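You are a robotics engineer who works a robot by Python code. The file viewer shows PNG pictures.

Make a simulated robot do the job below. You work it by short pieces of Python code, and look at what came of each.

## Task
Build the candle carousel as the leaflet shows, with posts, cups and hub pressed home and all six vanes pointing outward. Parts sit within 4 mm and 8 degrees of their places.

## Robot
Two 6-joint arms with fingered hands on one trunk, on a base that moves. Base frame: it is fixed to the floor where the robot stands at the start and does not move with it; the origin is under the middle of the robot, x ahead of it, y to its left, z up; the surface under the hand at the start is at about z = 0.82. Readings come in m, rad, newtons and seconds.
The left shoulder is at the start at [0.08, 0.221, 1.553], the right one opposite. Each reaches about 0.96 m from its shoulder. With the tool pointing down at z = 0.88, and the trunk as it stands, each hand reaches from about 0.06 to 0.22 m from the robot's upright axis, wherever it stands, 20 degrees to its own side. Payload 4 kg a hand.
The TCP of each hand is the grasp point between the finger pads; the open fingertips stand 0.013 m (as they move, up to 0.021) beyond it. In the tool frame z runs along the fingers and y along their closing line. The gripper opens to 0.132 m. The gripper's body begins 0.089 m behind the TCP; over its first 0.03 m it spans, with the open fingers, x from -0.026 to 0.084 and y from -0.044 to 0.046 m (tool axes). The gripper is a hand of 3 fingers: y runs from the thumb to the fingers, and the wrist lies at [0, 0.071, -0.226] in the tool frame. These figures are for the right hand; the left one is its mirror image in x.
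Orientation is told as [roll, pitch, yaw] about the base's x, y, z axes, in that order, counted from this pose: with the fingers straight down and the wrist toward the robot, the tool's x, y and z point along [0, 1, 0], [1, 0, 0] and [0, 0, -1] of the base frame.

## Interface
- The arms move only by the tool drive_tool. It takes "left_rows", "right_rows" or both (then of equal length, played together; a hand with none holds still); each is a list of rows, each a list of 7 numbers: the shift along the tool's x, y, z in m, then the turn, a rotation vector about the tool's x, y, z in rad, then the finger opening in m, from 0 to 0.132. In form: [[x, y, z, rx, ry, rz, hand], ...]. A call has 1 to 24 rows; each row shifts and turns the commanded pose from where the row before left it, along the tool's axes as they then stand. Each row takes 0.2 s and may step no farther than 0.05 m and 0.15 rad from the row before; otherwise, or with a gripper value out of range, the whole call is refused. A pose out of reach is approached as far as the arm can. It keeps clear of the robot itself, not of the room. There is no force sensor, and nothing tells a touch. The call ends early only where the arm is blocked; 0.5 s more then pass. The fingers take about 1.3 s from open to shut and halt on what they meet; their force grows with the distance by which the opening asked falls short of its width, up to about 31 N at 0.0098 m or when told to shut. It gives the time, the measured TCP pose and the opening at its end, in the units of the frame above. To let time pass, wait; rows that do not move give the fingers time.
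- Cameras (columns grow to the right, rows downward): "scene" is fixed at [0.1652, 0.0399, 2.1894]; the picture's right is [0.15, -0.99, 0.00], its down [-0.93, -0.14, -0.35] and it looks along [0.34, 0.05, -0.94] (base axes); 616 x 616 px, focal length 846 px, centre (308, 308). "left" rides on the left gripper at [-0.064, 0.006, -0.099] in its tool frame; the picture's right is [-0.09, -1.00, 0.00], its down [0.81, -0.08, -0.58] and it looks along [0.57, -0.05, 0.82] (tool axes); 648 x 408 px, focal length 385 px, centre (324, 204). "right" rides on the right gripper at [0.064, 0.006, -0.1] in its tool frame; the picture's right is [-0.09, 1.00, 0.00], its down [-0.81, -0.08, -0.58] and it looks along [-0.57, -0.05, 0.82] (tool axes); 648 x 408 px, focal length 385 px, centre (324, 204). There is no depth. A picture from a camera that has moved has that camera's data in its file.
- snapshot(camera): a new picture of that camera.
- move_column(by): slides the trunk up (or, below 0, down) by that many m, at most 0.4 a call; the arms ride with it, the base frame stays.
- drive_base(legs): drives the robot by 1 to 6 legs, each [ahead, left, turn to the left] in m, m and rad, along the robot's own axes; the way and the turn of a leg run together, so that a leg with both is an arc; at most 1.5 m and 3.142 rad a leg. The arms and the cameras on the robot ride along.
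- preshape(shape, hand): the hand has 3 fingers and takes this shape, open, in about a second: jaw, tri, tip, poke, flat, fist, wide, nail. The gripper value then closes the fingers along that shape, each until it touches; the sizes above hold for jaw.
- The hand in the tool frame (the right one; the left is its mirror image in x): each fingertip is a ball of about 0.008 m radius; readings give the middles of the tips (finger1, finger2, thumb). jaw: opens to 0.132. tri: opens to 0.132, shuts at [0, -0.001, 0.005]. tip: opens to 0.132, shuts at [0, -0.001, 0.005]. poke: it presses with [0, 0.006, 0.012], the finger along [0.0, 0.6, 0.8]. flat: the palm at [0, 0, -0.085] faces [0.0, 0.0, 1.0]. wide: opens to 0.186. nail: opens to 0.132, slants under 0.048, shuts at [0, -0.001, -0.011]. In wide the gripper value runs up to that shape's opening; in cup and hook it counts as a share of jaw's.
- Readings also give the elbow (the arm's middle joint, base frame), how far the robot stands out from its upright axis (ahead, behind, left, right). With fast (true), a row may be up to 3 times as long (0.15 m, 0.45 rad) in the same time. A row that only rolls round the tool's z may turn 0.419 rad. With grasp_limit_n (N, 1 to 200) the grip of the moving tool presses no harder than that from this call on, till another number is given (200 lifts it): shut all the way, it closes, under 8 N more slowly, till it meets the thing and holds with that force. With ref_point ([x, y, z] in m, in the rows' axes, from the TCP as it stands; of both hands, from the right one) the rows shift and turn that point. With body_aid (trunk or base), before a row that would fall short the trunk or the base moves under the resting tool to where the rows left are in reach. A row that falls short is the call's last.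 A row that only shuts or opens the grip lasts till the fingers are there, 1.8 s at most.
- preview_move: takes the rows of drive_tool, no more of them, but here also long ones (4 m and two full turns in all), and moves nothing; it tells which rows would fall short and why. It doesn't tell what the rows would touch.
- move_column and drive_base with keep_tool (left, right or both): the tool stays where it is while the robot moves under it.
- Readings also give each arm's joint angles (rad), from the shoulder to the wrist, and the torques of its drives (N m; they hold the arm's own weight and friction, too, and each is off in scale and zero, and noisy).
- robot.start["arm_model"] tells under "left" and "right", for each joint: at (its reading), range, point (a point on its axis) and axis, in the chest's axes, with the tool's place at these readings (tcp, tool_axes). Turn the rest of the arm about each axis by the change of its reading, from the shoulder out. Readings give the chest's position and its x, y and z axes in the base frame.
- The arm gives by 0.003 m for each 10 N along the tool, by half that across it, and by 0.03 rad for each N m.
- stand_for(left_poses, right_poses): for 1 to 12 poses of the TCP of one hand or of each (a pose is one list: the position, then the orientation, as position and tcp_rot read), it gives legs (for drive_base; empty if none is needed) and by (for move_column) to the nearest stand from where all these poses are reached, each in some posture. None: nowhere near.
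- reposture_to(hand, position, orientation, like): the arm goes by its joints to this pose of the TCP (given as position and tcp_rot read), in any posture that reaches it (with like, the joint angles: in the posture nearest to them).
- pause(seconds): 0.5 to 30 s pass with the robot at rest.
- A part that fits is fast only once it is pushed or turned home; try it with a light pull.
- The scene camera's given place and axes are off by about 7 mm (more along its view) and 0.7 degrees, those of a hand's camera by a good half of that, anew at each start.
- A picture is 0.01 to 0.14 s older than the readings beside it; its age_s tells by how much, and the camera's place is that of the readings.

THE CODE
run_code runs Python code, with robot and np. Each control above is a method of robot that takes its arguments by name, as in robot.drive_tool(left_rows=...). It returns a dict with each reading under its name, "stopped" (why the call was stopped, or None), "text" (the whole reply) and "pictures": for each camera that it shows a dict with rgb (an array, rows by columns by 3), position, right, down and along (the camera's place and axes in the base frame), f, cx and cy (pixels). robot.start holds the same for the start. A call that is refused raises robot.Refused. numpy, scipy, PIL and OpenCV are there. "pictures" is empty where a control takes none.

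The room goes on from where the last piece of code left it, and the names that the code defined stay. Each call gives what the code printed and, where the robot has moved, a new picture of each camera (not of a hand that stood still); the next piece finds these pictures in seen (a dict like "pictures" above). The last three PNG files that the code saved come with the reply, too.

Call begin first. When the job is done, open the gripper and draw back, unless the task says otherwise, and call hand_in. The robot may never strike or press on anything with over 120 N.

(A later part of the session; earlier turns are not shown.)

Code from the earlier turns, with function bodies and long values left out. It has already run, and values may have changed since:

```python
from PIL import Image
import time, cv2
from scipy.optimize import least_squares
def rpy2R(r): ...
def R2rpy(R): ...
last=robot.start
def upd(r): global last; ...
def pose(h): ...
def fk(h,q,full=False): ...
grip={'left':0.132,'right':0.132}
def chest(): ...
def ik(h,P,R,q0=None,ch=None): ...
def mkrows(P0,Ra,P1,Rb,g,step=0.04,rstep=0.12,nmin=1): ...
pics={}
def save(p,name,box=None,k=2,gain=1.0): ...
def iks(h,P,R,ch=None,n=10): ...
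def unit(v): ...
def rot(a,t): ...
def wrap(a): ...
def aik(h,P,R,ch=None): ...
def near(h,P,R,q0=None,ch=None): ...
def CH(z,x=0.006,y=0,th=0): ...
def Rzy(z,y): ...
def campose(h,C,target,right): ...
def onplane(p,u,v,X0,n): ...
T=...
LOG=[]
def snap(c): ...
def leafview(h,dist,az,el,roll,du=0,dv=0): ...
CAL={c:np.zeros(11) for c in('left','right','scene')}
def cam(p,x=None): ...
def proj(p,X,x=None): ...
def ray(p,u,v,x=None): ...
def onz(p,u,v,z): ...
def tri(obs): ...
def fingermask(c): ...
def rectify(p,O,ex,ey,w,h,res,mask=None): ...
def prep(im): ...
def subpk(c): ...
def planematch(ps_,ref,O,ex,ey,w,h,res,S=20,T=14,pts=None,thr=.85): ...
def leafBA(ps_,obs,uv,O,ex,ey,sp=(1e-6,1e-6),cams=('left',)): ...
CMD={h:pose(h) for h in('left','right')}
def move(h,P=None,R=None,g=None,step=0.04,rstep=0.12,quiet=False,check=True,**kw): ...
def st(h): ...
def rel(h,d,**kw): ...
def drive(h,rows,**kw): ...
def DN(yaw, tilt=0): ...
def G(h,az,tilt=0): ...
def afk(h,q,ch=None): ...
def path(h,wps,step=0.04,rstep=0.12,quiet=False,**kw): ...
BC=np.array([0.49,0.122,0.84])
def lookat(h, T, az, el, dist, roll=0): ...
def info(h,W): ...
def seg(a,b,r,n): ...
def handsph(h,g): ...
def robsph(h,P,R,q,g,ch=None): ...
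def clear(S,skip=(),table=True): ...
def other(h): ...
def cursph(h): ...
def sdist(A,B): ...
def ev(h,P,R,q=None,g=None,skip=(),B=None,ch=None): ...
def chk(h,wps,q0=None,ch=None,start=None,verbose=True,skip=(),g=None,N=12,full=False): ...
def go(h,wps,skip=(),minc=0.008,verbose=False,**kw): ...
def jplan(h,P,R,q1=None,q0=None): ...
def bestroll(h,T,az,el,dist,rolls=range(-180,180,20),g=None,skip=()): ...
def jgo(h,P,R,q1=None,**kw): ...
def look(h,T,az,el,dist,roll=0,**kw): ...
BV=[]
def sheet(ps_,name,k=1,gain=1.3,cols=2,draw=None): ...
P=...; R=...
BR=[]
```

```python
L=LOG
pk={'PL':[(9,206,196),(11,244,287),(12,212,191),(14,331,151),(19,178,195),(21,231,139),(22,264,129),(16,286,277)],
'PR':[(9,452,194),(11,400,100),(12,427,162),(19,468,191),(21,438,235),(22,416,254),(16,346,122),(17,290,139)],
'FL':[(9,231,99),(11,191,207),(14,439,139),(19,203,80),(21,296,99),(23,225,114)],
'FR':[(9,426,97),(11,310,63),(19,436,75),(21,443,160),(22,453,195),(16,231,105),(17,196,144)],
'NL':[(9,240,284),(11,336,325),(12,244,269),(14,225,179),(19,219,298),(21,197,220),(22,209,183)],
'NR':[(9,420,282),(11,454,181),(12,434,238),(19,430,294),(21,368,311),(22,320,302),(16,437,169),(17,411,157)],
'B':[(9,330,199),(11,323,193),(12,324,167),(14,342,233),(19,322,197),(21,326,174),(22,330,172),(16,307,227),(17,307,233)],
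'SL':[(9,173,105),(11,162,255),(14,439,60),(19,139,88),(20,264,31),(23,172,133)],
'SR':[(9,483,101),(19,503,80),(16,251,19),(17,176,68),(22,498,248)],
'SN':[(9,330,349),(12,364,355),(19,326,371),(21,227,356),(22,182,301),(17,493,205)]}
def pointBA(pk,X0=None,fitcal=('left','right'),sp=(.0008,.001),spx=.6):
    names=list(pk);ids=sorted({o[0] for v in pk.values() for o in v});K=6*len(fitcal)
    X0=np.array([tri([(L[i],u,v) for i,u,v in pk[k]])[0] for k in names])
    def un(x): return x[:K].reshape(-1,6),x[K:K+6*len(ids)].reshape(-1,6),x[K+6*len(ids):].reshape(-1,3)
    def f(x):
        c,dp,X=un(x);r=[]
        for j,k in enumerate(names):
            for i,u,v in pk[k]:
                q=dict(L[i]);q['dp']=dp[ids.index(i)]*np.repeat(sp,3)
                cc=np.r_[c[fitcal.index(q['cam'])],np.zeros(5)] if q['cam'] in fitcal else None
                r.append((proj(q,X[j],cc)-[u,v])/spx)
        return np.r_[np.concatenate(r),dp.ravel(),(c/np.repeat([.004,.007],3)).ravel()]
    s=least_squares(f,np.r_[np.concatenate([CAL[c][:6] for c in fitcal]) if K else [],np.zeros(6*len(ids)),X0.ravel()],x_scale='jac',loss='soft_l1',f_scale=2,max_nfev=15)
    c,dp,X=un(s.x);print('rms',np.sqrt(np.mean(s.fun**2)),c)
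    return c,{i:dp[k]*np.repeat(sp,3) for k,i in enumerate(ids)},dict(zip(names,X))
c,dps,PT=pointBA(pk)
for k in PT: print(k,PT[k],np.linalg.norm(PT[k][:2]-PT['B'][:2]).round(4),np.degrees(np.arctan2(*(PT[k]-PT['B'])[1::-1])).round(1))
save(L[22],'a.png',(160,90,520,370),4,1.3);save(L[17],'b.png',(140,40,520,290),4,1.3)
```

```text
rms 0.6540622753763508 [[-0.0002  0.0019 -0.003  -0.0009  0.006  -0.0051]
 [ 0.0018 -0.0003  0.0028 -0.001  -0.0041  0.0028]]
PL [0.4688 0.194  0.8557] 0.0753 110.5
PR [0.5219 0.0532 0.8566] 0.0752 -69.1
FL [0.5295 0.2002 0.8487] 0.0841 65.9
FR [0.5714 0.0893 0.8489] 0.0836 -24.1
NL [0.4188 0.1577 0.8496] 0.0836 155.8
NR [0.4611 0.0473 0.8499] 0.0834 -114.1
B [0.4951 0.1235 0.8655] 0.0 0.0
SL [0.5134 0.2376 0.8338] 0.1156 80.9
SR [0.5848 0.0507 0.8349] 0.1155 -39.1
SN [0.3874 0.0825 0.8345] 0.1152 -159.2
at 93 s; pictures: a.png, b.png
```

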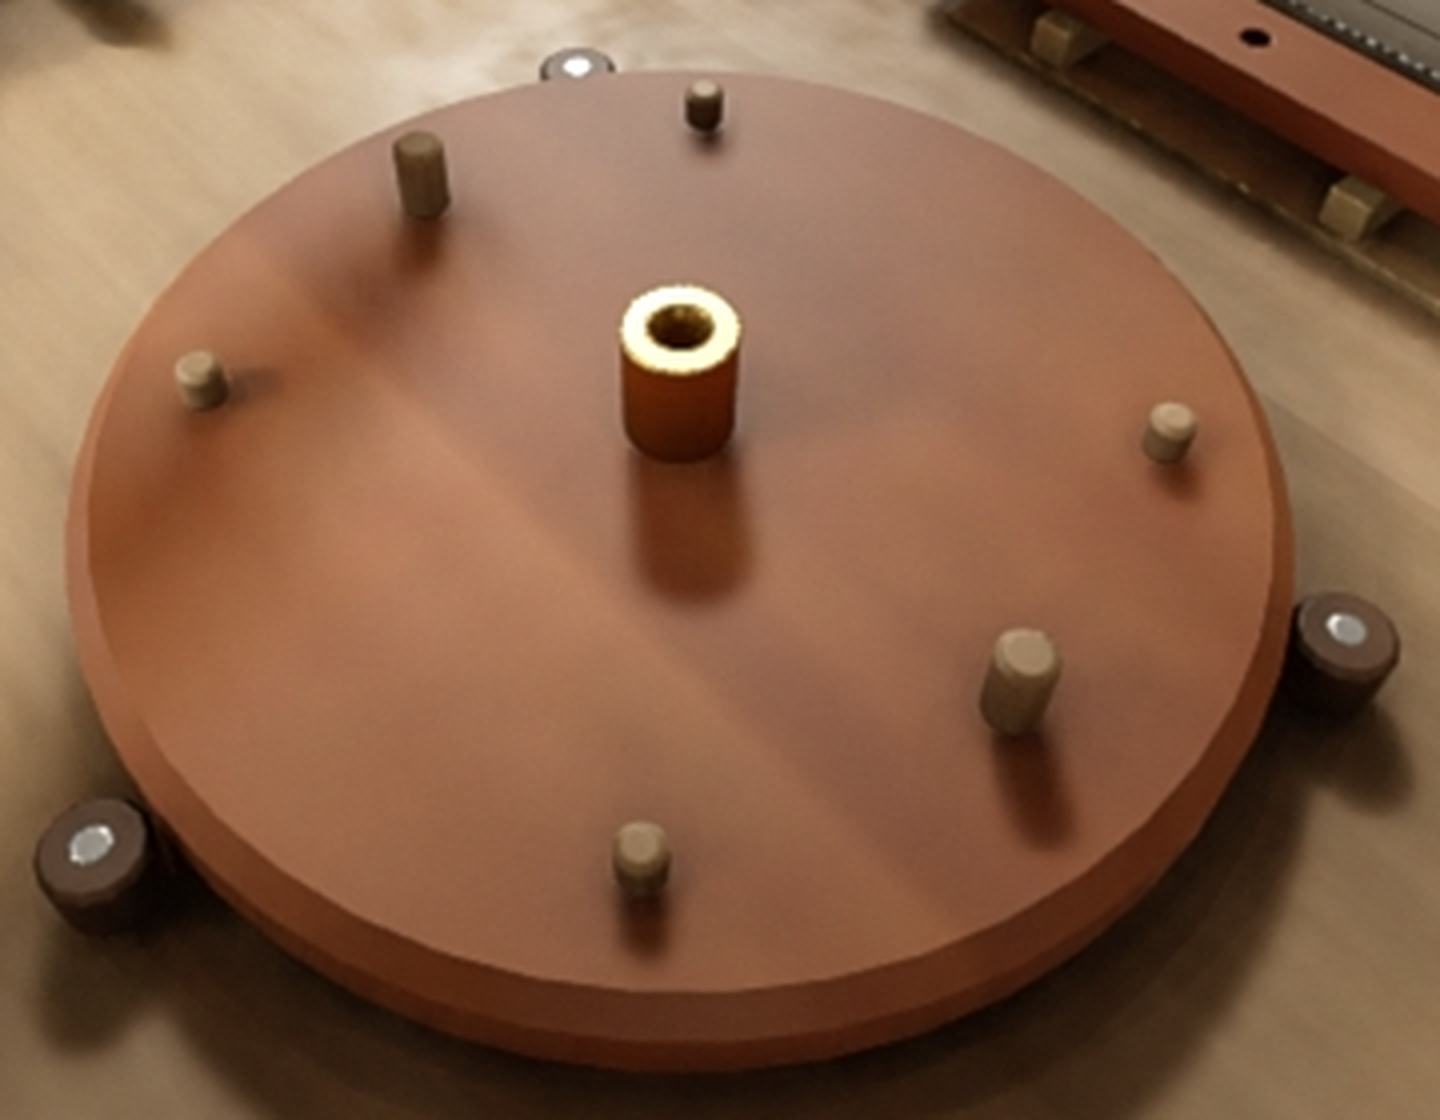

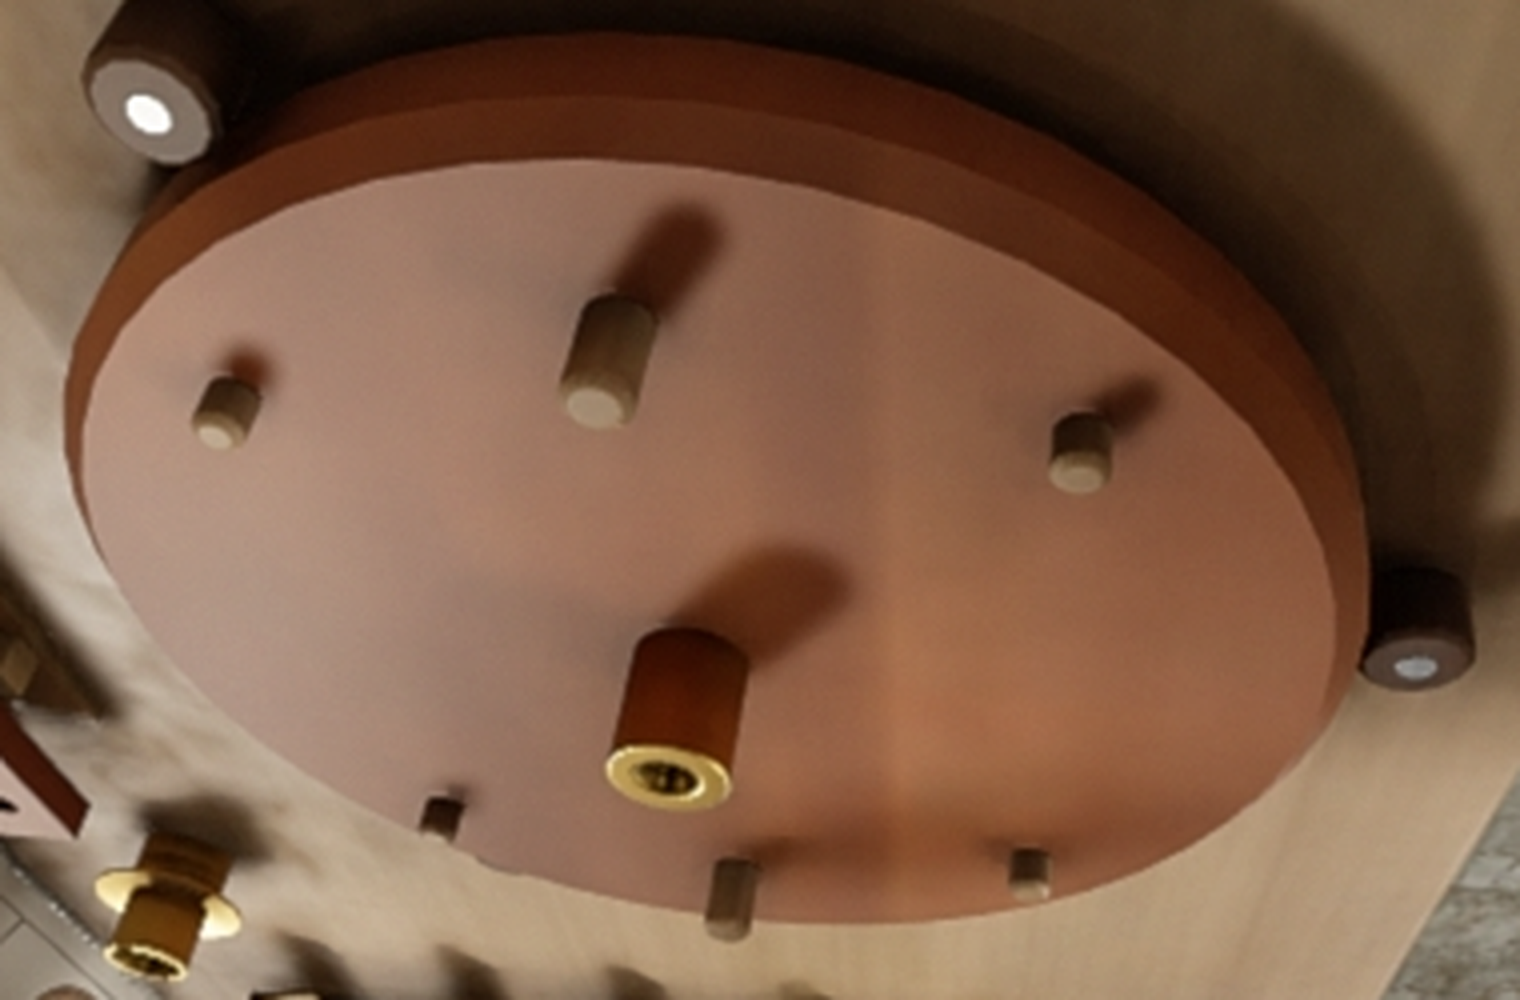

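```python
from scipy.ndimage import map_coordinates, gaussian_filter
for i,k in enumerate(('left','right')): CAL[k][:6]=c[i]
for i in dps: L[i]['dp']=dps[i]
EZ=np.array([0,0,1.])
def sol(o,prof,a=EZ,fit=True,zr=None,noc=()): return dict(o=np.array(o,float),a=unit(a),prof=np.array(prof,float),fit=fit,zr=zr,noc=noc)
def basis(a):
    e1=unit(np.cross([0,1,0] if abs(a[1])<.9 else [1,0,0],a));return e1,np.cross(a,e1)
def spts(s,t,ph):
    pr=s['prof'];k=np.arange(len(pr));z=np.interp(t,k,pr[:,0]);r=np.interp(t,k,pr[:,1]);e1,e2=basis(s['a'])
    return s['o']+z[:,None]*s['a']+r[:,None]*(np.cos(ph)[:,None]*e1+np.sin(ph)[:,None]*e2)
def occluded(X,C,sols,sph=None):
    d=C-X;D=np.linalg.norm(d,axis=1);d=d/D[:,None];ts=np.r_[np.arange(.0008,.02,.0012),np.arange(.02,.2,.002)]
    Q=X[:,None]+d[:,None]*ts[None,:,None];oc=np.zeros(len(X),bool);ok=ts[None]<D[:,None]
    for s in sols:
        pr=s['prof'];m=np.argmax(pr[:,0])
        while m+1<len(pr) and pr[m+1,0]>=pr[m,0] and pr[m+1,1]>pr[m,1]: m+=1
        v=Q-s['o'];z=v@s['a'];r=np.sqrt(np.maximum((v*v).sum(-1)-z*z,0))
        oc|=((r<np.interp(z,pr[:m+1,0]+np.arange(m+1)*1e-7,pr[:m+1,1],left=-1,right=-1)-.00025)&(z>pr[0,0]+.0002)&(z<pr[m,0]-.0002)&ok).any(1)
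    if sph is not None:
        v=sph[None,:,:3]-X[:,None];t=np.clip((v*d[:,None]).sum(-1),0,D[:,None]-.03)
        oc|=(np.linalg.norm(v-t[...,None]*d[:,None],axis=-1)<sph[None,:,3]).any(1)
    return oc
def viewsph(p):
    o=[]
    for h in('left','right'):
        if h+'_pose' not in p: continue
        g=p.get(h+'_g',.132)
        if h==p['cam'] and g>.13: continue
        P,R=p[h+'_pose'];H=handsph(h,g)
        if h==p['cam']: H=H[:36]
        o.append(np.c_[P+H[:,:3]@R.T,H[:,3]])
    return np.vstack(o) if o else None
def samples(p,sols,ds=2.5):
    C,Rc,f=cam(p)[:3];out=[]
    for i,s in enumerate(sols):
        if not s['fit']: continue
        pr=s['prof'];e1,e2=basis(s['a']);v=C-s['o'];cz=v@s['a'];cr=np.hypot(v@e1,v@e2);cp=np.arctan2(v@e2,v@e1);sc_=f/np.linalg.norm(v-s['a']*pr[:,0].mean())
        T=[];PH=[];K=[];dz=np.diff(pr[:,0]);dr=np.diff(pr[:,1]);ln=np.hypot(dz,dr)+1e-9;nr=dz/ln;nz=-dr/ln
        for k in range(len(pr)):
            if pr[k,1]<.0006 or k in s['noc']: continue
            ph=np.linspace(0,2*np.pi,min(90,max(8,int(2*np.pi*pr[k,1]*sc_/ds))),endpoint=False)
            fa=lambda j:nr[j]*(cr*np.cos(ph-cp)-pr[k,1])+nz[j]*(cz-pr[k,0])>0
            if 0<k<len(pr)-1:
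                A,B=fa(k-1),fa(k);sharp=nr[k-1]*nr[k]+nz[k-1]*nz[k]<.6;m=(A^B)|(A&B&sharp)
            else: m=fa(min(k,len(pr)-2))
            T+=[k]*m.sum();PH+=list(ph[m]);K+=[0]*m.sum()
        for k in range(len(pr)-1):
            if nr[k]<.15: continue
            cs=(pr[k,1]-nz[k]/nr[k]*(cz-pr[k,0]))/max(cr,1e-6)
            if abs(cs)>=1: continue
            N=int(ln[k]*sc_*cr/np.hypot(cr,cz-pr[k,0])/ds+.5)
            for sg in(1,-1):
                T+=list(k+(np.arange(N)+.5)/max(N,1));PH+=[cp+sg*np.arccos(cs)]*N;K+=[1]*N
        if not T: continue
        T,PH,K=np.array(T,float),np.array(PH),np.array(K)
        X=spts(s,T,PH);X2=spts(s,T+K*.01,PH+(1-K)*.01);uv=proj(p,X);tg=proj(p,X2)-uv;tg/=np.linalg.norm(tg,axis=1,keepdims=True)+1e-12
        H,W_=p['rgb'].shape[:2];m=(uv[:,0]>4)&(uv[:,0]<W_-5)&(uv[:,1]>4)&(uv[:,1]<H-5)&((X-C)@Rc[:,2]>.02)
        if s['zr']: z=(X-s['o'])@s['a'];m&=(z>=s['zr'][0])&(z<=s['zr'][1])
        if m.any(): m[m]=~occluded(X[m],C,sols,viewsph(p))
        if p['cam']!='scene' and p.get(p['cam']+'_g',.132)>.13 and m.any(): m[m]=fingermask(p['cam'])[uv[m,1].astype(int),uv[m,0].astype(int)]>0
        if m.any(): out.append(dict(i=i,T=T[m],PH=PH[m],uv=uv[m],nn=np.c_[-tg[m,1],tg[m,0]]))
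    return out
def search(p,uv,nn,w):
    if 'sm' not in p: p['sm']=gaussian_filter(np.sqrt(p['rgb'].astype(np.float32)+4)*14,(.6,.6,0))
    s=np.arange(-w-1,w+1.01,.25);tg=np.c_[nn[:,1],-nn[:,0]];v=0
    for o in(-1,0,1):
        q=uv[:,None]+nn[:,None]*s[None,:,None]+tg[:,None]*o
        v=v+np.stack([map_coordinates(p['sm'][...,k],[q[...,1],q[...,0]],order=1,mode='nearest') for k in range(3)],-1)/3
    g=np.linalg.norm(v[:,4:]-v[:,:-4],axis=-1);s=s[2:-2]
    pkk=(g[:,1:-1]>=g[:,:-2])&(g[:,1:-1]>g[:,2:]);sc_=np.where(pkk,np.minimum(g[:,1:-1],25)*np.exp(-.5*(s[1:-1]/(w*.7))**2),0);k=sc_.argmax(1)+1;i=np.arange(len(k))
    a,b,c_=g[i,k-1],g[i,k],g[i,k+1];off=s[k]+.25*.5*(a-c_)/np.minimum(a-2*b+c_,-1e-6)
    ok=(sc_.max(1)>0)&(b>4)
    return off,np.where(ok,np.minimum(b/15,1),0)
SPD=np.repeat([.0008,.001],3)
def efit(model,par,free,views,ws=(4,2.5,1.5,1.5),fitpose=(),fitcal=(),prior={},show=True):
    # model(par,p)->solids ; free: names in par ; fitpose: views whose pose noise is estimated
    par=dict(par);p0=dict(par);fp=[p['id'] for p in fitpose];nf=len(free)
    for w in ws:
        D=[]
        for p in views:
            S=samples(p,model(par,p))
            for s in S:
                off,wt=search(p,s['uv'],s['nn'],w);s['m']=s['uv']+s['nn']*off[:,None];s['w']=wt
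            D.append(S)
        def res(p,S,pp,dp=None,cc=None):
            if not S: return np.zeros(0)
            sols=model(pp,p);q=p
            if dp is not None: q=dict(p);q['dp']=dp
            X=np.vstack([spts(sols[s['i']],s['T'],s['PH']) for s in S])
            return ((proj(q,X,cc)-np.vstack([s['m'] for s in S]))*np.vstack([s['nn'] for s in S])).sum(1)
        nx=nf+6*len(fp)+6*len(fitcal)
        for it in range(3):
            H=np.zeros((nx,nx));g=np.zeros(nx);allr=[]
            for p,S in zip(views,D):
                if not S: continue
                r=res(p,S,par);wt=np.concatenate([s['w'] for s in S]);J=np.zeros((len(r),nx))
                for k,nm in enumerate(free):
                    pp=dict(par);pp[nm]+=1e-5;J[:,k]=(res(p,S,pp)-r)/1e-5
                if p['id'] in fp:
                    for k in range(6):
                        d=p.get('dp',np.zeros(6)).copy();d[k]+=1e-5;J[:,nf+6*fp.index(p['id'])+k]=(res(p,S,par,d)-r)/1e-5
                if p['cam'] in fitcal:
                    for k in range(6):
                        d=CAL[p['cam']].copy();d[k]+=1e-5;J[:,nf+6*len(fp)+6*fitcal.index(p['cam'])+k]=(res(p,S,par,None,d)-r)/1e-5
                W_=wt/(1+(r/(.25*w+.1))**2)/.7**2;H+=J.T@(J*W_[:,None]);g+=J.T@(W_*r);allr.append(r[wt>.3])
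            for k,nm in enumerate(free):
                sd=prior.get(nm,.02);H[k,k]+=1/sd**2;g[k]+=(par[nm]-p0[nm])/sd**2
            for k,p in enumerate(fitpose):
                j=np.arange(6)+nf+6*k;sd=p.get('spd',SPD);H[j,j]+=1/sd**2;g[j]+=p.get('dp',np.zeros(6))/sd**2
            for k,cn in enumerate(fitcal):
                j=np.arange(6)+nf+6*len(fp)+6*k;sd=np.repeat([.004,.007],3);H[j,j]+=1/sd**2;g[j]+=CAL[cn][:6]/sd**2
            dx=-np.linalg.solve(H,g)
            for k,nm in enumerate(free): par[nm]+=dx[k]
            for k,p in enumerate(fitpose): p['dp']=p.get('dp',np.zeros(6))+dx[nf+6*k:nf+6*k+6]
            for k,cn in enumerate(fitcal): CAL[cn][:6]+=dx[nf+6*len(fp)+6*k:][:6]
    sd=np.sqrt(np.diag(np.linalg.inv(H)))
    if show:
        print('n',[len(r) for r in allr],'med',[round(float(np.median(np.abs(r))),2) for r in allr if len(r)])
        if free: print(' '.join('%s=%.2f(%.2f)'%(nm,par[nm]*1e3,sd[k]*1e3) for k,nm in enumerate(free)))
        for k,cn in enumerate(fitcal): print(cn,CAL[cn][:6]*1e3,sd[nf+6*len(fp)+6*k:][:6]*1e3)
    return par
def crop(p,c,half,k,sols=(),pts=(),gain=1.4,up=False):
    # enlarged crop about a 3-D point or pixel c, with model dots
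    c=proj(p,c) if len(c)==3 else np.array(c,float);hw,hh=(half,half) if np.isscalar(half) else half
    x0,y0=int(round(c[0]-hw)),int(round(c[1]-hh));M=np.array([[k,0,-x0*k+(k-1)/2],[0,k,-y0*k+(k-1)/2]],float)
    im=cv2.warpAffine(np.clip(p['rgb']*gain,0,255).astype(np.uint8),M,(int(2*hw*k),int(2*hh*k)),flags=cv2.INTER_CUBIC)
    f=lambda uv:tuple(int(round(a*16)) for a in M@np.r_[uv,1])
    if len(sols):
        for s in samples(p,sols,3):
            for uv in s['uv']: cv2.circle(im,f(uv),20,(0,255,255),-1,cv2.LINE_AA,4)
    for X in pts: cv2.circle(im,f(proj(p,X)),40,(255,0,255),-1,cv2.LINE_AA,4)
    if up: im=im[::-1,::-1].copy()
    cv2.putText(im,'%s @%d,%d x%g'%(p.get('id'),x0,y0,k),(4,16),0,.5,(255,255,0),1,cv2.LINE_AA)
    return im
def tile(ims,name,cols=2):
    ims=list(ims);H=max(i.shape[0] for i in ims);W_=max(i.shape[1] for i in ims)
    ims=[np.pad(i,((0,H-i.shape[0]),(0,W_-i.shape[1]),(0,0))) for i in ims]
    while len(ims)%cols: ims.append(ims[0]*0)
    Image.fromarray(np.vstack([np.hstack(ims[i:i+cols]) for i in range(0,len(ims),cols)])).save(name)
def pol(b,r,deg,z=0): a=b['th']+np.radians(deg);return np.array([b['x']+r*np.cos(a),b['y']+r*np.sin(a),b['z']+z])
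def pegprof(r,h,ch=.001): return [(0,r),(h-ch*1.5,r),(h,r-ch),(h,0)]
def basemodel(b,p=None):
    S=[sol(pol(b,0,0),[(b['h0'],b['R']),(b['h1'],b['R']),(0,b['R1']),(0,0)],noc=(0,)),sol(pol(b,0,0),[(0,b['rb']),(b['hb'],b['rb']),(b['hb'],0)])]
    S+=[sol(pol(b,b['RP'],d),pegprof(b['rp'],b['hp'])) for d in(90,-90)]+[sol(pol(b,b['RC'],d),pegprof(b['rc'],b['hc'])) for d in(45,-45,135,-135)]
    S+=[sol(pol(b,b['RS'],d),[(b['hs'],b['rs']),(b['hs'],0)]) for d in(60,-60,180)]
    return S
BP=dict(x=.4951,y=.1235,z=.840,th=np.radians(20.85),h0=-.02,h1=-.006,R=.105,R1=.101,rb=.01,hb=.0255,RP=.075,rp=.005,hp=.016,RC=.0838,rc=.004,hc=.009,RS=.1155,hs=-.0055,rs=.003)
VV=BV+BR
tile([crop(p,BC,(200,170),2,basemodel(BP)) for p in(L[9],L[14],L[17],L[22])],'a.png')
```

```text
at 93 s; pictures: a.png
```

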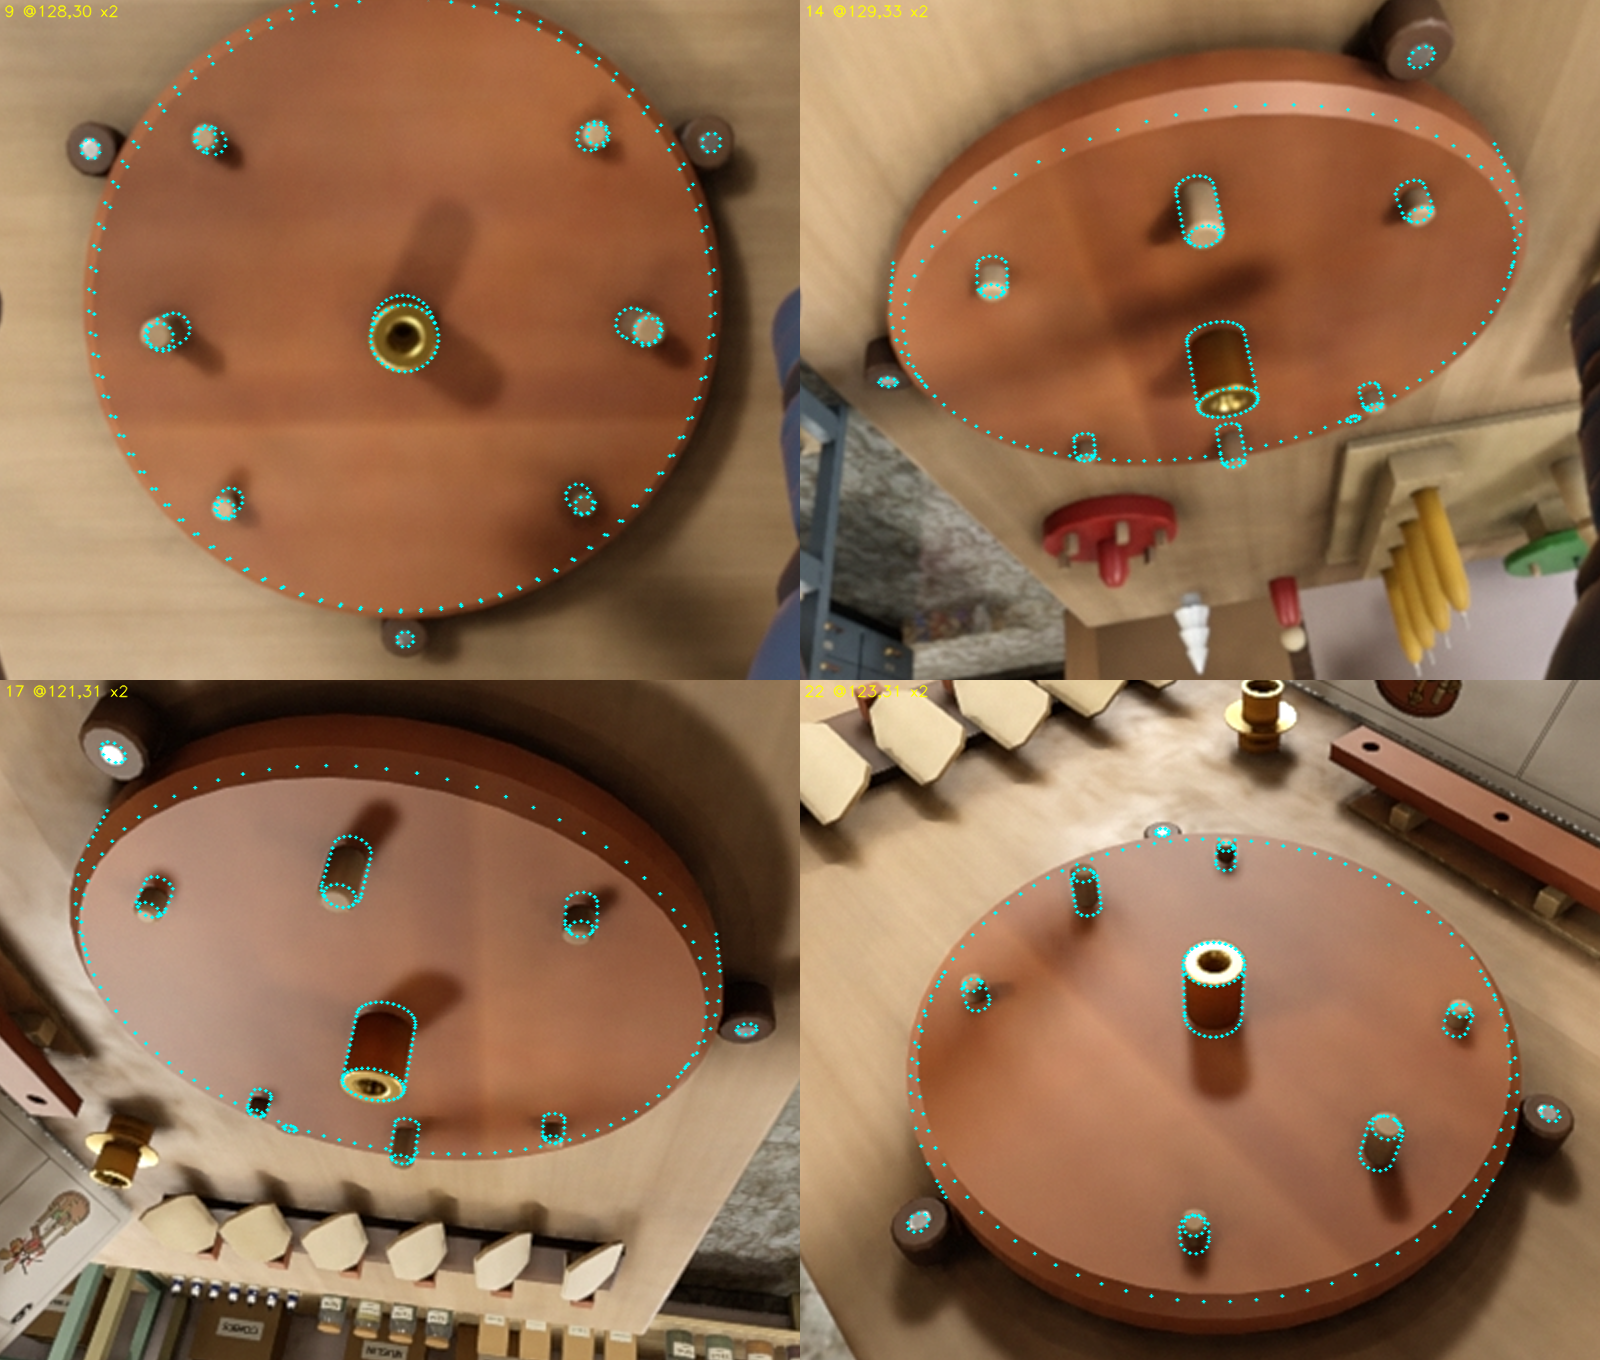

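```python
t=time.time()
BP.update(z=.843,hb=.0225,hp=.014,hc=.008,hs=-.0085,R=.107,R1=.1015,h1=-.008)
BP=efit(basemodel,BP,['x','y','z','th','R','R1','h1','hb','hp','hc','hs'],VV,ws=(4,3),fitpose=VV)
BP=efit(basemodel,BP,[k for k in BP if k!='h0'],VV,ws=(2.5,2,1.5,1.5),fitpose=VV,fitcal=('left','right'))
print(time.time()-t);print(np.array([p['dp'] for p in VV])*1e3)
tile([crop(p,BC,(200,170),2,basemodel(BP)) for p in(L[9],L[14],L[17],L[22])],'a.png')
```

```text
n [363, 360, 340, 342, 363, 354, 260, 381, 372, 363, 397, 347, 370, 362, 384] med [0.49, 0.52, 0.46, 0.51, 0.46, 0.4, 0.41, 0.44, 0.51, 0.36, 0.34, 0.32, 0.34, 0.4, 0.37]
x=495.28(0.21) y=123.77(0.21) z=843.65(0.22) th=364.25(0.32) R=105.52(0.04) R1=100.13(0.09) h1=-5.86(0.11) hb=21.72(0.07) hp=14.13(0.07) hc=7.13(0.07) hs=-9.19(0.08)
n [333, 327, 305, 320, 340, 336, 253, 375, 360, 337, 375, 326, 360, 357, 369] med [0.33, 0.38, 0.33, 0.33, 0.33, 0.29, 0.39, 0.25, 0.3, 0.24, 0.22, 0.23, 0.23, 0.24, 0.25]
x=495.24(0.30) y=123.83(0.31) z=843.42(0.44) th=367.04(0.76) h1=-5.60(0.11) R=105.60(0.58) R1=100.08(0.56) rb=10.06(0.06) hb=22.07(0.15) RP=75.73(0.41) rp=4.88(0.03) hp=14.80(0.12) RC=83.72(0.46) rc=3.89(0.03) hc=7.86(0.09) RS=115.45(0.63) hs=-8.82(0.10) rs=2.96(0.03)
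left [ 0.2882  2.5216 -3.5113  0.6849  3.5342 -7.7197] [0.4062 0.4136 1.5978 0.7033 0.7073 0.8308]
right [ 2.2244 -1.1983  2.8568 -4.0339 -6.171  -0.949 ] [0.3711 0.3646 1.5006 0.5596 0.561  0.7993]
25.514692306518555
[[-0.1487 -0.4683  0.2342  0.1719 -0.0505  0.714 ]
 [-0.0627 -0.1524 -0.7829  0.5448 -0.0325  0.0381]
 [ 0.0838  0.5699  0.464   0.6919  0.1708  0.2212]
 [ 0.2797  0.4936  0.6499  0.7247 -0.2058 -0.3577]
 [-0.174   0.4668  0.3548  0.1807 -0.093   0.3956]
 [ 0.4474 -0.0951 -0.0684  0.1318 -1.0095  0.4051]
 [ 0.6115 -0.0036  0.0755 -0.3927 -0.2984  0.4941]
 [-0.487  -0.582  -0.7645  0.266   0.3209  0.1536]
 [ 0.3245  0.036  -0.0787  0.7979 -0.4856 -1.0041]
 [-0.5372  0.5518 -0.8666  0.3315  0.34   -0.6014]
 [-0.2681  0.1514  0.406  -0.7841 -0.2433 -0.6913]
 [ 0.4808  0.2252  0.301   0.4325 -0.2728  0.4048]
 [ 0.3162  0.0834  0.1776 -0.2206 -0.4373  0.3352]
 [-1.105  -0.7945  0.3169  0.1363 -0.1073 -0.316 ]
 [ 0.2387 -0.4824 -0.4183 -0.277  -0.5588  0.6037]]
at 93 s; pictures: a.png
```

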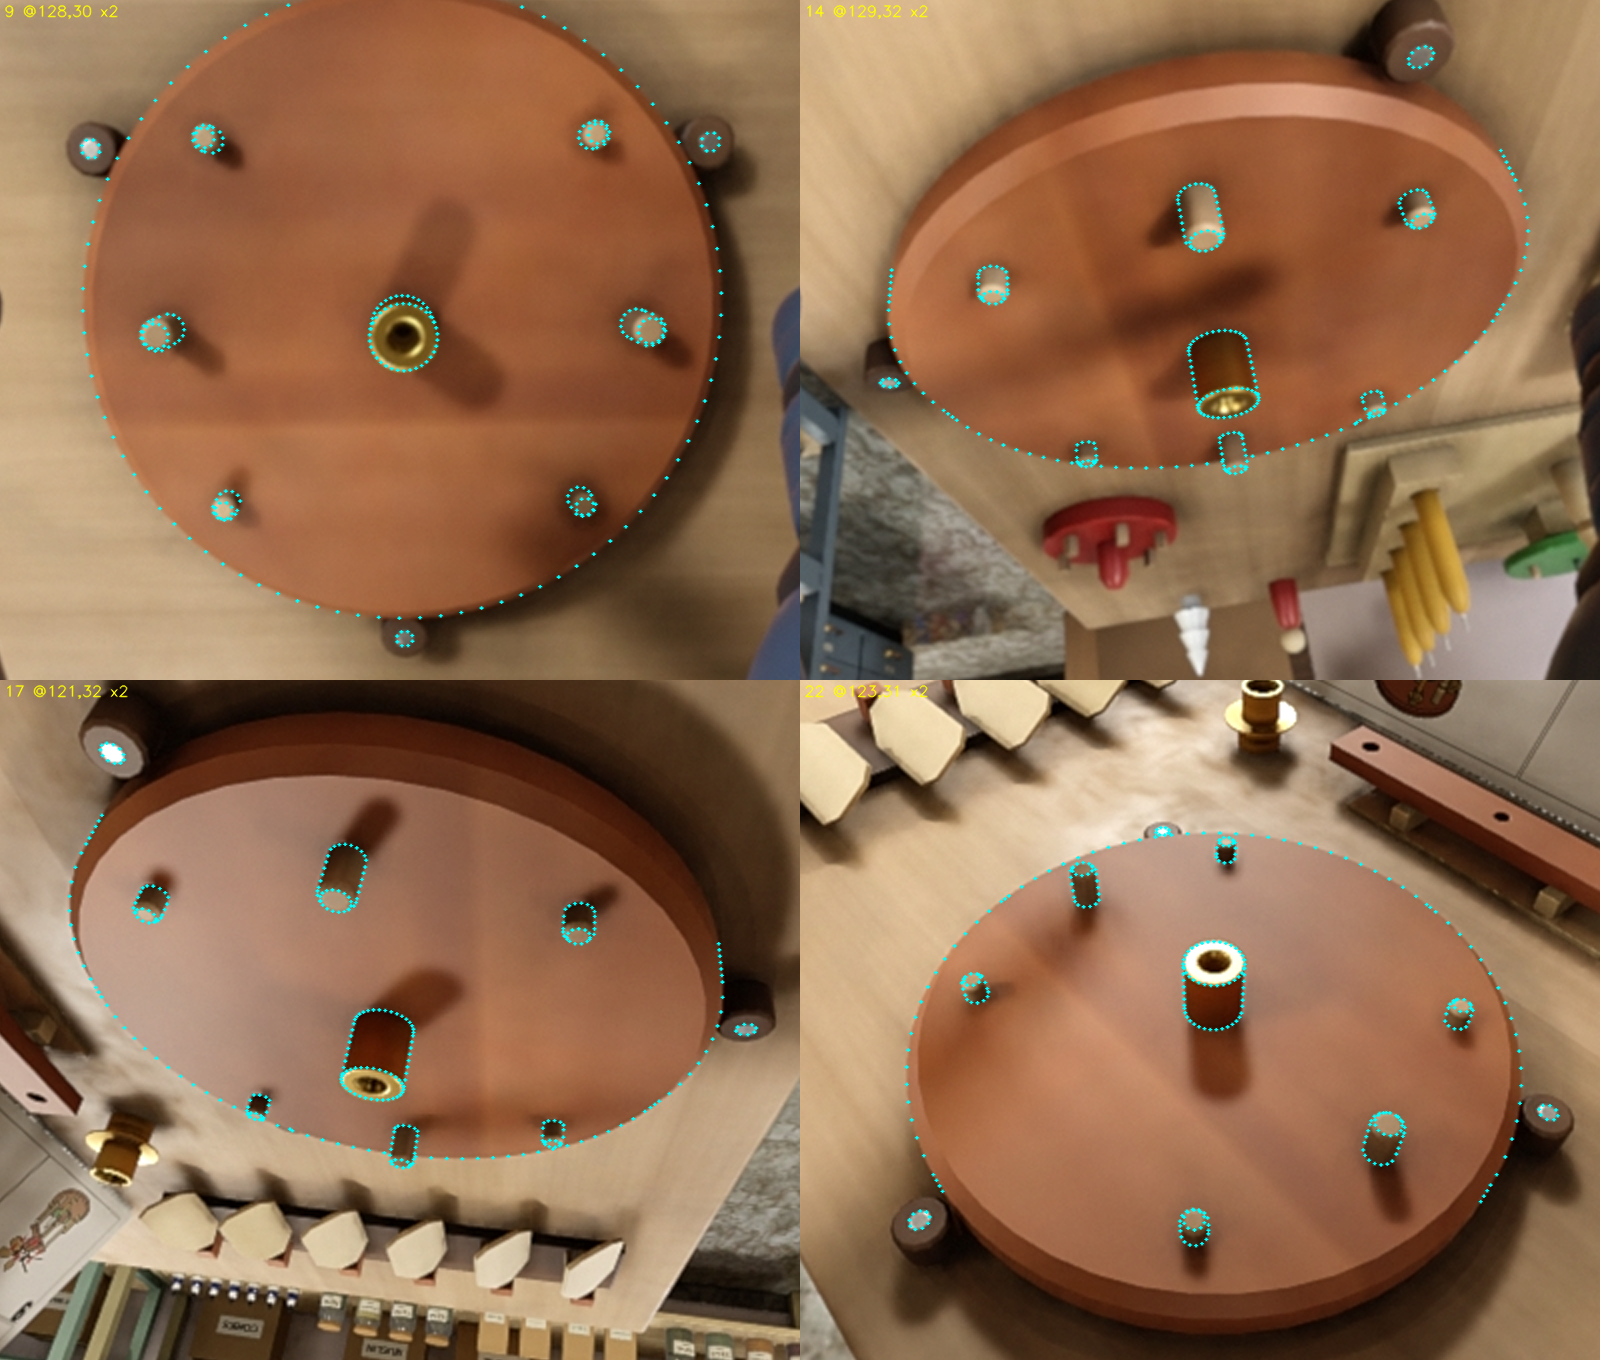

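```python
BP.update(RP=.076,RC=.084,hb=.022,hp=.015,hc=.008,rb=.01)
BP=efit(basemodel,BP,['x','y','z','th','R','R1','h1','hs','RS','rp','rc'],VV,ws=(1.5,1.5),fitpose=VV,fitcal=('left','right'))
BC=pol(BP,0,0);AZ=np.degrees(BP['th'])
def snap(c):
    r=robot.snapshot(camera=c); p=dict(r['pictures'][c]); p['cam']=c
    for h in('left','right'): p[h+'_pose']=pose(h);p[h+'_g']=last[h+'_opening'];p[h+'_cmd']=CMD[h]
    p['id']=len(LOG);LOG.append(p); pics[c]=p; return p
def setg(h,g,**kw):
    grip[h]=g;r=upd(robot.drive_tool(**{h+'_rows':[[0,0,0,0,0,0,float(g)]]},**kw))
    if r['stopped']: print(r['text'])
    return r
jgo('right',[0.52,0.10,0.93],G('right',-50,0))
T=np.array([0.52,0.10,0.965])
bestroll('left',T,-55,10,.24,range(-180,-100,20))
```

```text
n [334, 327, 305, 318, 342, 336, 249, 375, 362, 336, 370, 324, 357, 358, 362] med [0.33, 0.36, 0.35, 0.32, 0.34, 0.27, 0.37, 0.23, 0.3, 0.26, 0.21, 0.28, 0.23, 0.23, 0.26]
x=495.26(0.30) y=123.82(0.31) z=843.37(0.43) th=366.90(0.75) R=105.93(0.05) R1=100.46(0.10) h1=-5.55(0.10) hs=-8.78(0.08) RS=115.82(0.05) rp=4.88(0.02) rc=3.88(0.02)
left [ 0.3617  2.5814 -4.3656  0.8644  3.3344 -7.6433] [0.4053 0.4138 0.4817 0.7065 0.7136 0.8288]
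right [ 2.2955 -1.1617  2.0711 -3.9082 -6.3614 -0.9052] [0.368  0.3648 0.4844 0.5622 0.5635 0.798 ]
wp [0.4545 0.1108 0.9577] q [-0.77 -0.16  1.61  0.57 -0.5   1.33] margin 0.96 min 0.94 jump 0.02 clear (0.094, 'base')
wp [0.4586 0.1104 0.9514] q [-0.76 -0.13  1.59  0.55 -0.52  1.42] margin 0.97 min 0.94 jump 0.02 clear (0.086, 'base')
wp [0.4625 0.1097 0.9455] q [-0.76 -0.11  1.57  0.52 -0.54  1.51] margin 0.99 min 0.94 jump 0.02 clear (0.079, 'base')
wp [0.4662 0.1089 0.9402] q [-0.75 -0.09  1.56  0.49 -0.56  1.6 ] margin 1.01 min 0.94 jump 0.02 clear (0.072, 'base')
wp [0.4697 0.108  0.9353] q [-0.74 -0.07  1.54  0.47 -0.57  1.69] margin 1.03 min 0.94 jump 0.02 clear (0.066, 'base')
wp [0.473 0.107 0.931] q [-0.73 -0.04  1.52  0.44 -0.59  1.77] margin 1.04 min 0.94 jump 0.02 clear (0.061, 'base')
wp [0.4762 0.1059 0.9273] q [-0.72 -0.02  1.5   0.42 -0.61  1.86] margin 1.06 min 0.94 jump 0.02 clear (0.057, 'base')
wp [0.4793 0.1049 0.9241] q [-0.71  0.    1.49  0.39 -0.63  1.95] margin 1.05 min 0.94 jump 0.02 clear (0.054, 'base')
wp [0.4822 0.1038 0.9215] q [-0.71  0.02  1.47  0.36 -0.65  2.04] margin 0.96 min 0.94 jump 0.02 clear (0.051, 'base')
wp [0.4851 0.1028 0.9195] q [-0.7   0.04  1.45  0.34 -0.67  2.13] margin 0.87 min 0.87 jump 0.02 clear (0.049, 'base')
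wp [0.488  0.1018 0.9181] q [-0.69  0.07  1.43  0.31 -0.68  2.22] margin 0.78 min 0.78 jump 0.02 clear (0.048, 'base')
wp [0.4909 0.101  0.9172] q [-0.68  0.09  1.42  0.28 -0.7   2.31] margin 0.69 min 0.69 jump 0.02 clear (0.048, 'base')
wp [0.4938 0.1002 0.917 ] q [-0.67  0.11  1.4   0.26 -0.72  2.4 ] margin 0.6 min 0.6 jump 0.02 clear (0.048, 'base')
wp [0.4969 0.0997 0.9173] q [-0.66  0.13  1.38  0.23 -0.74  2.49] margin 0.51 min 0.51 jump 0.02 clear (0.048, 'base')
wp [0.5001 0.0993 0.9181] q [-0.65  0.16  1.36  0.2  -0.76  2.58] margin 0.42 min 0.42 jump 0.02 clear (0.05, 'base')
wp [0.5035 0.099  0.9195] q [-0.65  0.18  1.35  0.18 -0.78  2.67] margin 0.33 min 0.33 jump 0.02 clear (0.052, 'base')
wp [0.5072 0.099  0.9214] q [-0.64  0.2   1.33  0.15 -0.8   2.76] margin 0.24 min 0.24 jump 0.02 clear (0.054, 'base')
wp [0.5111 0.0991 0.9238] q [-0.63  0.22  1.31  0.13 -0.81  2.85] margin 0.15 min 0.15 jump 0.02 clear (0.058, 'base')
wp [0.5154 0.0995 0.9267] q [-0.62  0.24  1.29  0.1  -0.83  2.94] margin 0.06 min 0.06 jump 0.02 clear (0.062, 'base')
wp [0.52 0.1  0.93] q [-0.61  0.27  1.28  0.07 -0.85  3.03] margin -0.03 min -0.03 jump 0.02 clear (0.066, 'base')
Traceback (most recent call last):
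  File "code27", line 13, in <module>
    jgo('right',[0.52,0.10,0.93],G('right',-50,0))
    ~~~^^^^^^^^^^^^^^^^^^^^^^^^^^^^^^^^^^^^^^^^^^^
  File "code21", line 2, in jgo
    def jgo(h,P,R,q1=None,**kw): return go(h,jplan(h,P,R,q1),**kw)
                                        ~~^^^^^^^^^^^^^^^^^^^^^^^^
  File "code20", line 62, in go
    chk(h,wps,skip=skip);raise Exception('plan refused: margin %.2f clear %s jump %.2f'%(mm,cl,jump))
                         ^^^^^^^^^^^^^^^^^^^^^^^^^^^^^^^^^^^^^^^^^^^^^^^^^^^^^^^^^^^^^^^^^^^^^^^^^^^^
Exception: plan refused: margin -0.03 clear (0.048, 'base') jump 0.02
at 93 s; pictures: none, as the robot has not moved
```

```python
def go(h,wps,skip=(),minc=0.008,verbose=False,**kw):
    mm,cl,jump=chk(h,wps,verbose=verbose,skip=skip,full=True,N=12 if len(wps)<6 else 4)
    if mm<0.02 or cl[0]<minc or jump>0.8:
        raise Exception('plan refused: margin %.2f clear %s jump %.2f'%(mm,cl,jump))
    return path(h,wps,**kw)
jgo('right',[0.52,0.10,0.93],G('right',-35,0))
T=np.array([0.52,0.10,0.965])
bestroll('left',T,-50,10,.24,range(-180,-100,20))
```

```text
right t 96.6 P [0.5194 0.0996 0.9306] err mm [-0.6 -0.4  0.6] mrad [-0. -4. -1.] open 0.1319 q [-0.58  0.26  1.3   0.3  -0.91  2.66] cz 1.5529
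-180 [ 0.24 -0.45  1.94  0.5  -0.52 -2.78] 0.22 (0.071, 'other')
-180 [ 0.24 -0.45  1.94 -2.64  0.52  0.36] 0.22 (0.071, 'other')
-160 [ 0.17 -0.52  1.89  1.19 -0.19  2.61] 0.39 (0.071, 'other')
-160 [ 0.17 -0.52  1.89 -1.95  0.19 -0.53] 0.63 (0.071, 'other')
-140 [ 0.14 -0.54  1.77  2.63 -0.37  0.95] 0.23 (0.067, 'base')
-140 [ 0.14 -0.54  1.77 -0.51  0.37 -2.19] 0.62 (0.067, 'base')
-120 [ 0.16 -0.5   1.59  2.73 -0.77  0.61] 0.14 (0.056, 'other')
-120 [ 0.16 -0.5   1.59 -0.42  0.77 -2.53] 0.47 (0.056, 'other')
at 97 s; pictures: scene, right
```

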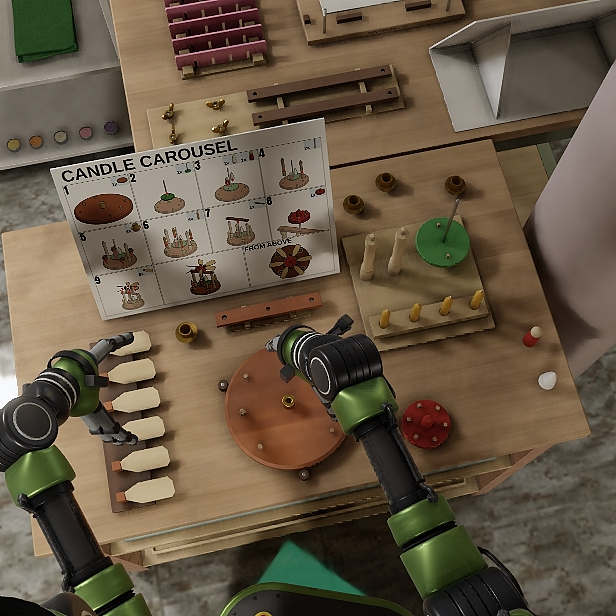

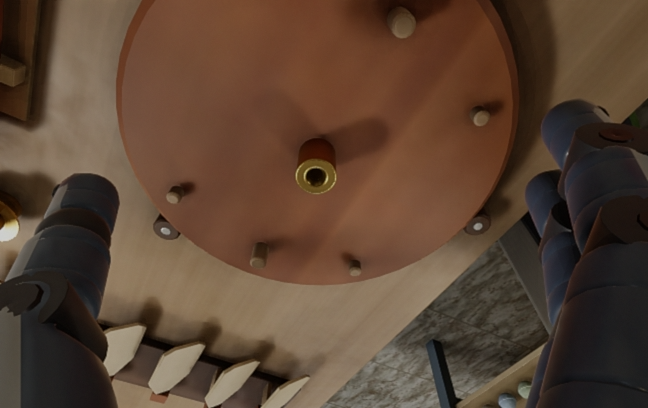

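```python
T=np.array([0.52,0.10,0.96])
look('left',T,-65,12,.22,-170)
ims=[];own=[]
for shp in('jaw','tri','tip','nail'):
    upd(robot.preshape(shape=shp,hand='right'))
    for g in(0.06,0.02,0.0):
        setg('right',g);print(shp,g,last['right_opening'],last['right_fingertips'])
        if g==0.02:
            ims.append(crop(snap('left'),T,(130,140),2.5,up=True,gain=1.8));own.append(snap('right'))
tile(ims,'a.png');sheet(own,'b.png',gain=1.8)
upd(robot.preshape(shape='jaw',hand='right'));grip['right']=.132
```

```text
jaw 0.06 0.0588 [[0.0123, 0.0378, 0.0063], [-0.0118, 0.0378, 0.006], [-0.0004, -0.0391, 0.0036]]
jaw 0.02 0.0171 [[0.0128, 0.0117, 0.003], [-0.0118, 0.0122, 0.0026], [0.0006, -0.0104, 0.0012]]
jaw 0.0 0.0002 [[0.0123, 0.0003, 0.003], [-0.0117, 0.0004, 0.0035], [0.0007, 0.0022, -0.0008]]
tri 0.06 0.0588 [[0.0118, 0.0371, 0.0064], [-0.0116, 0.0381, 0.0063], [-0.0002, -0.0389, 0.0044]]
tri 0.02 0.0199 [[0.0112, 0.0172, 0.0048], [-0.0116, 0.0171, 0.0053], [0.0004, -0.0183, 0.0039]]
tri 0.0 0.0 [[0.0116, 0.0019, 0.0037], [-0.0119, 0.0007, 0.0028], [0.0001, 0.0018, -0.0003]]
tip 0.06 0.0591 [[0.0119, 0.0382, 0.0058], [-0.0122, 0.0385, 0.0063], [0.0, -0.0388, 0.0043]]
tip 0.02 0.0206 [[0.0121, 0.0167, 0.0048], [-0.0121, 0.0173, 0.0059], [0.0, -0.0182, 0.0048]]
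tip 0.0 0.0 [[0.0111, 0.0023, 0.0037], [-0.0122, 0.0029, 0.0044], [-0.0004, -0.001, 0.0021]]
nail 0.06 0.0614 [[0.0118, 0.0359, -0.0022], [-0.0122, 0.0361, -0.002], [0.0001, -0.0362, -0.0033]]
nail 0.02 0.0198 [[0.0123, 0.0167, -0.0114], [-0.0116, 0.0167, -0.0111], [0.0002, -0.0191, -0.0119]]
nail 0.0 0.0 [[0.0118, 0.0015, -0.0139], [-0.0119, 0.0009, -0.0136], [0.0001, -0.0014, -0.0173]]
at 125 s; pictures: scene, left, a.png, b.png
```

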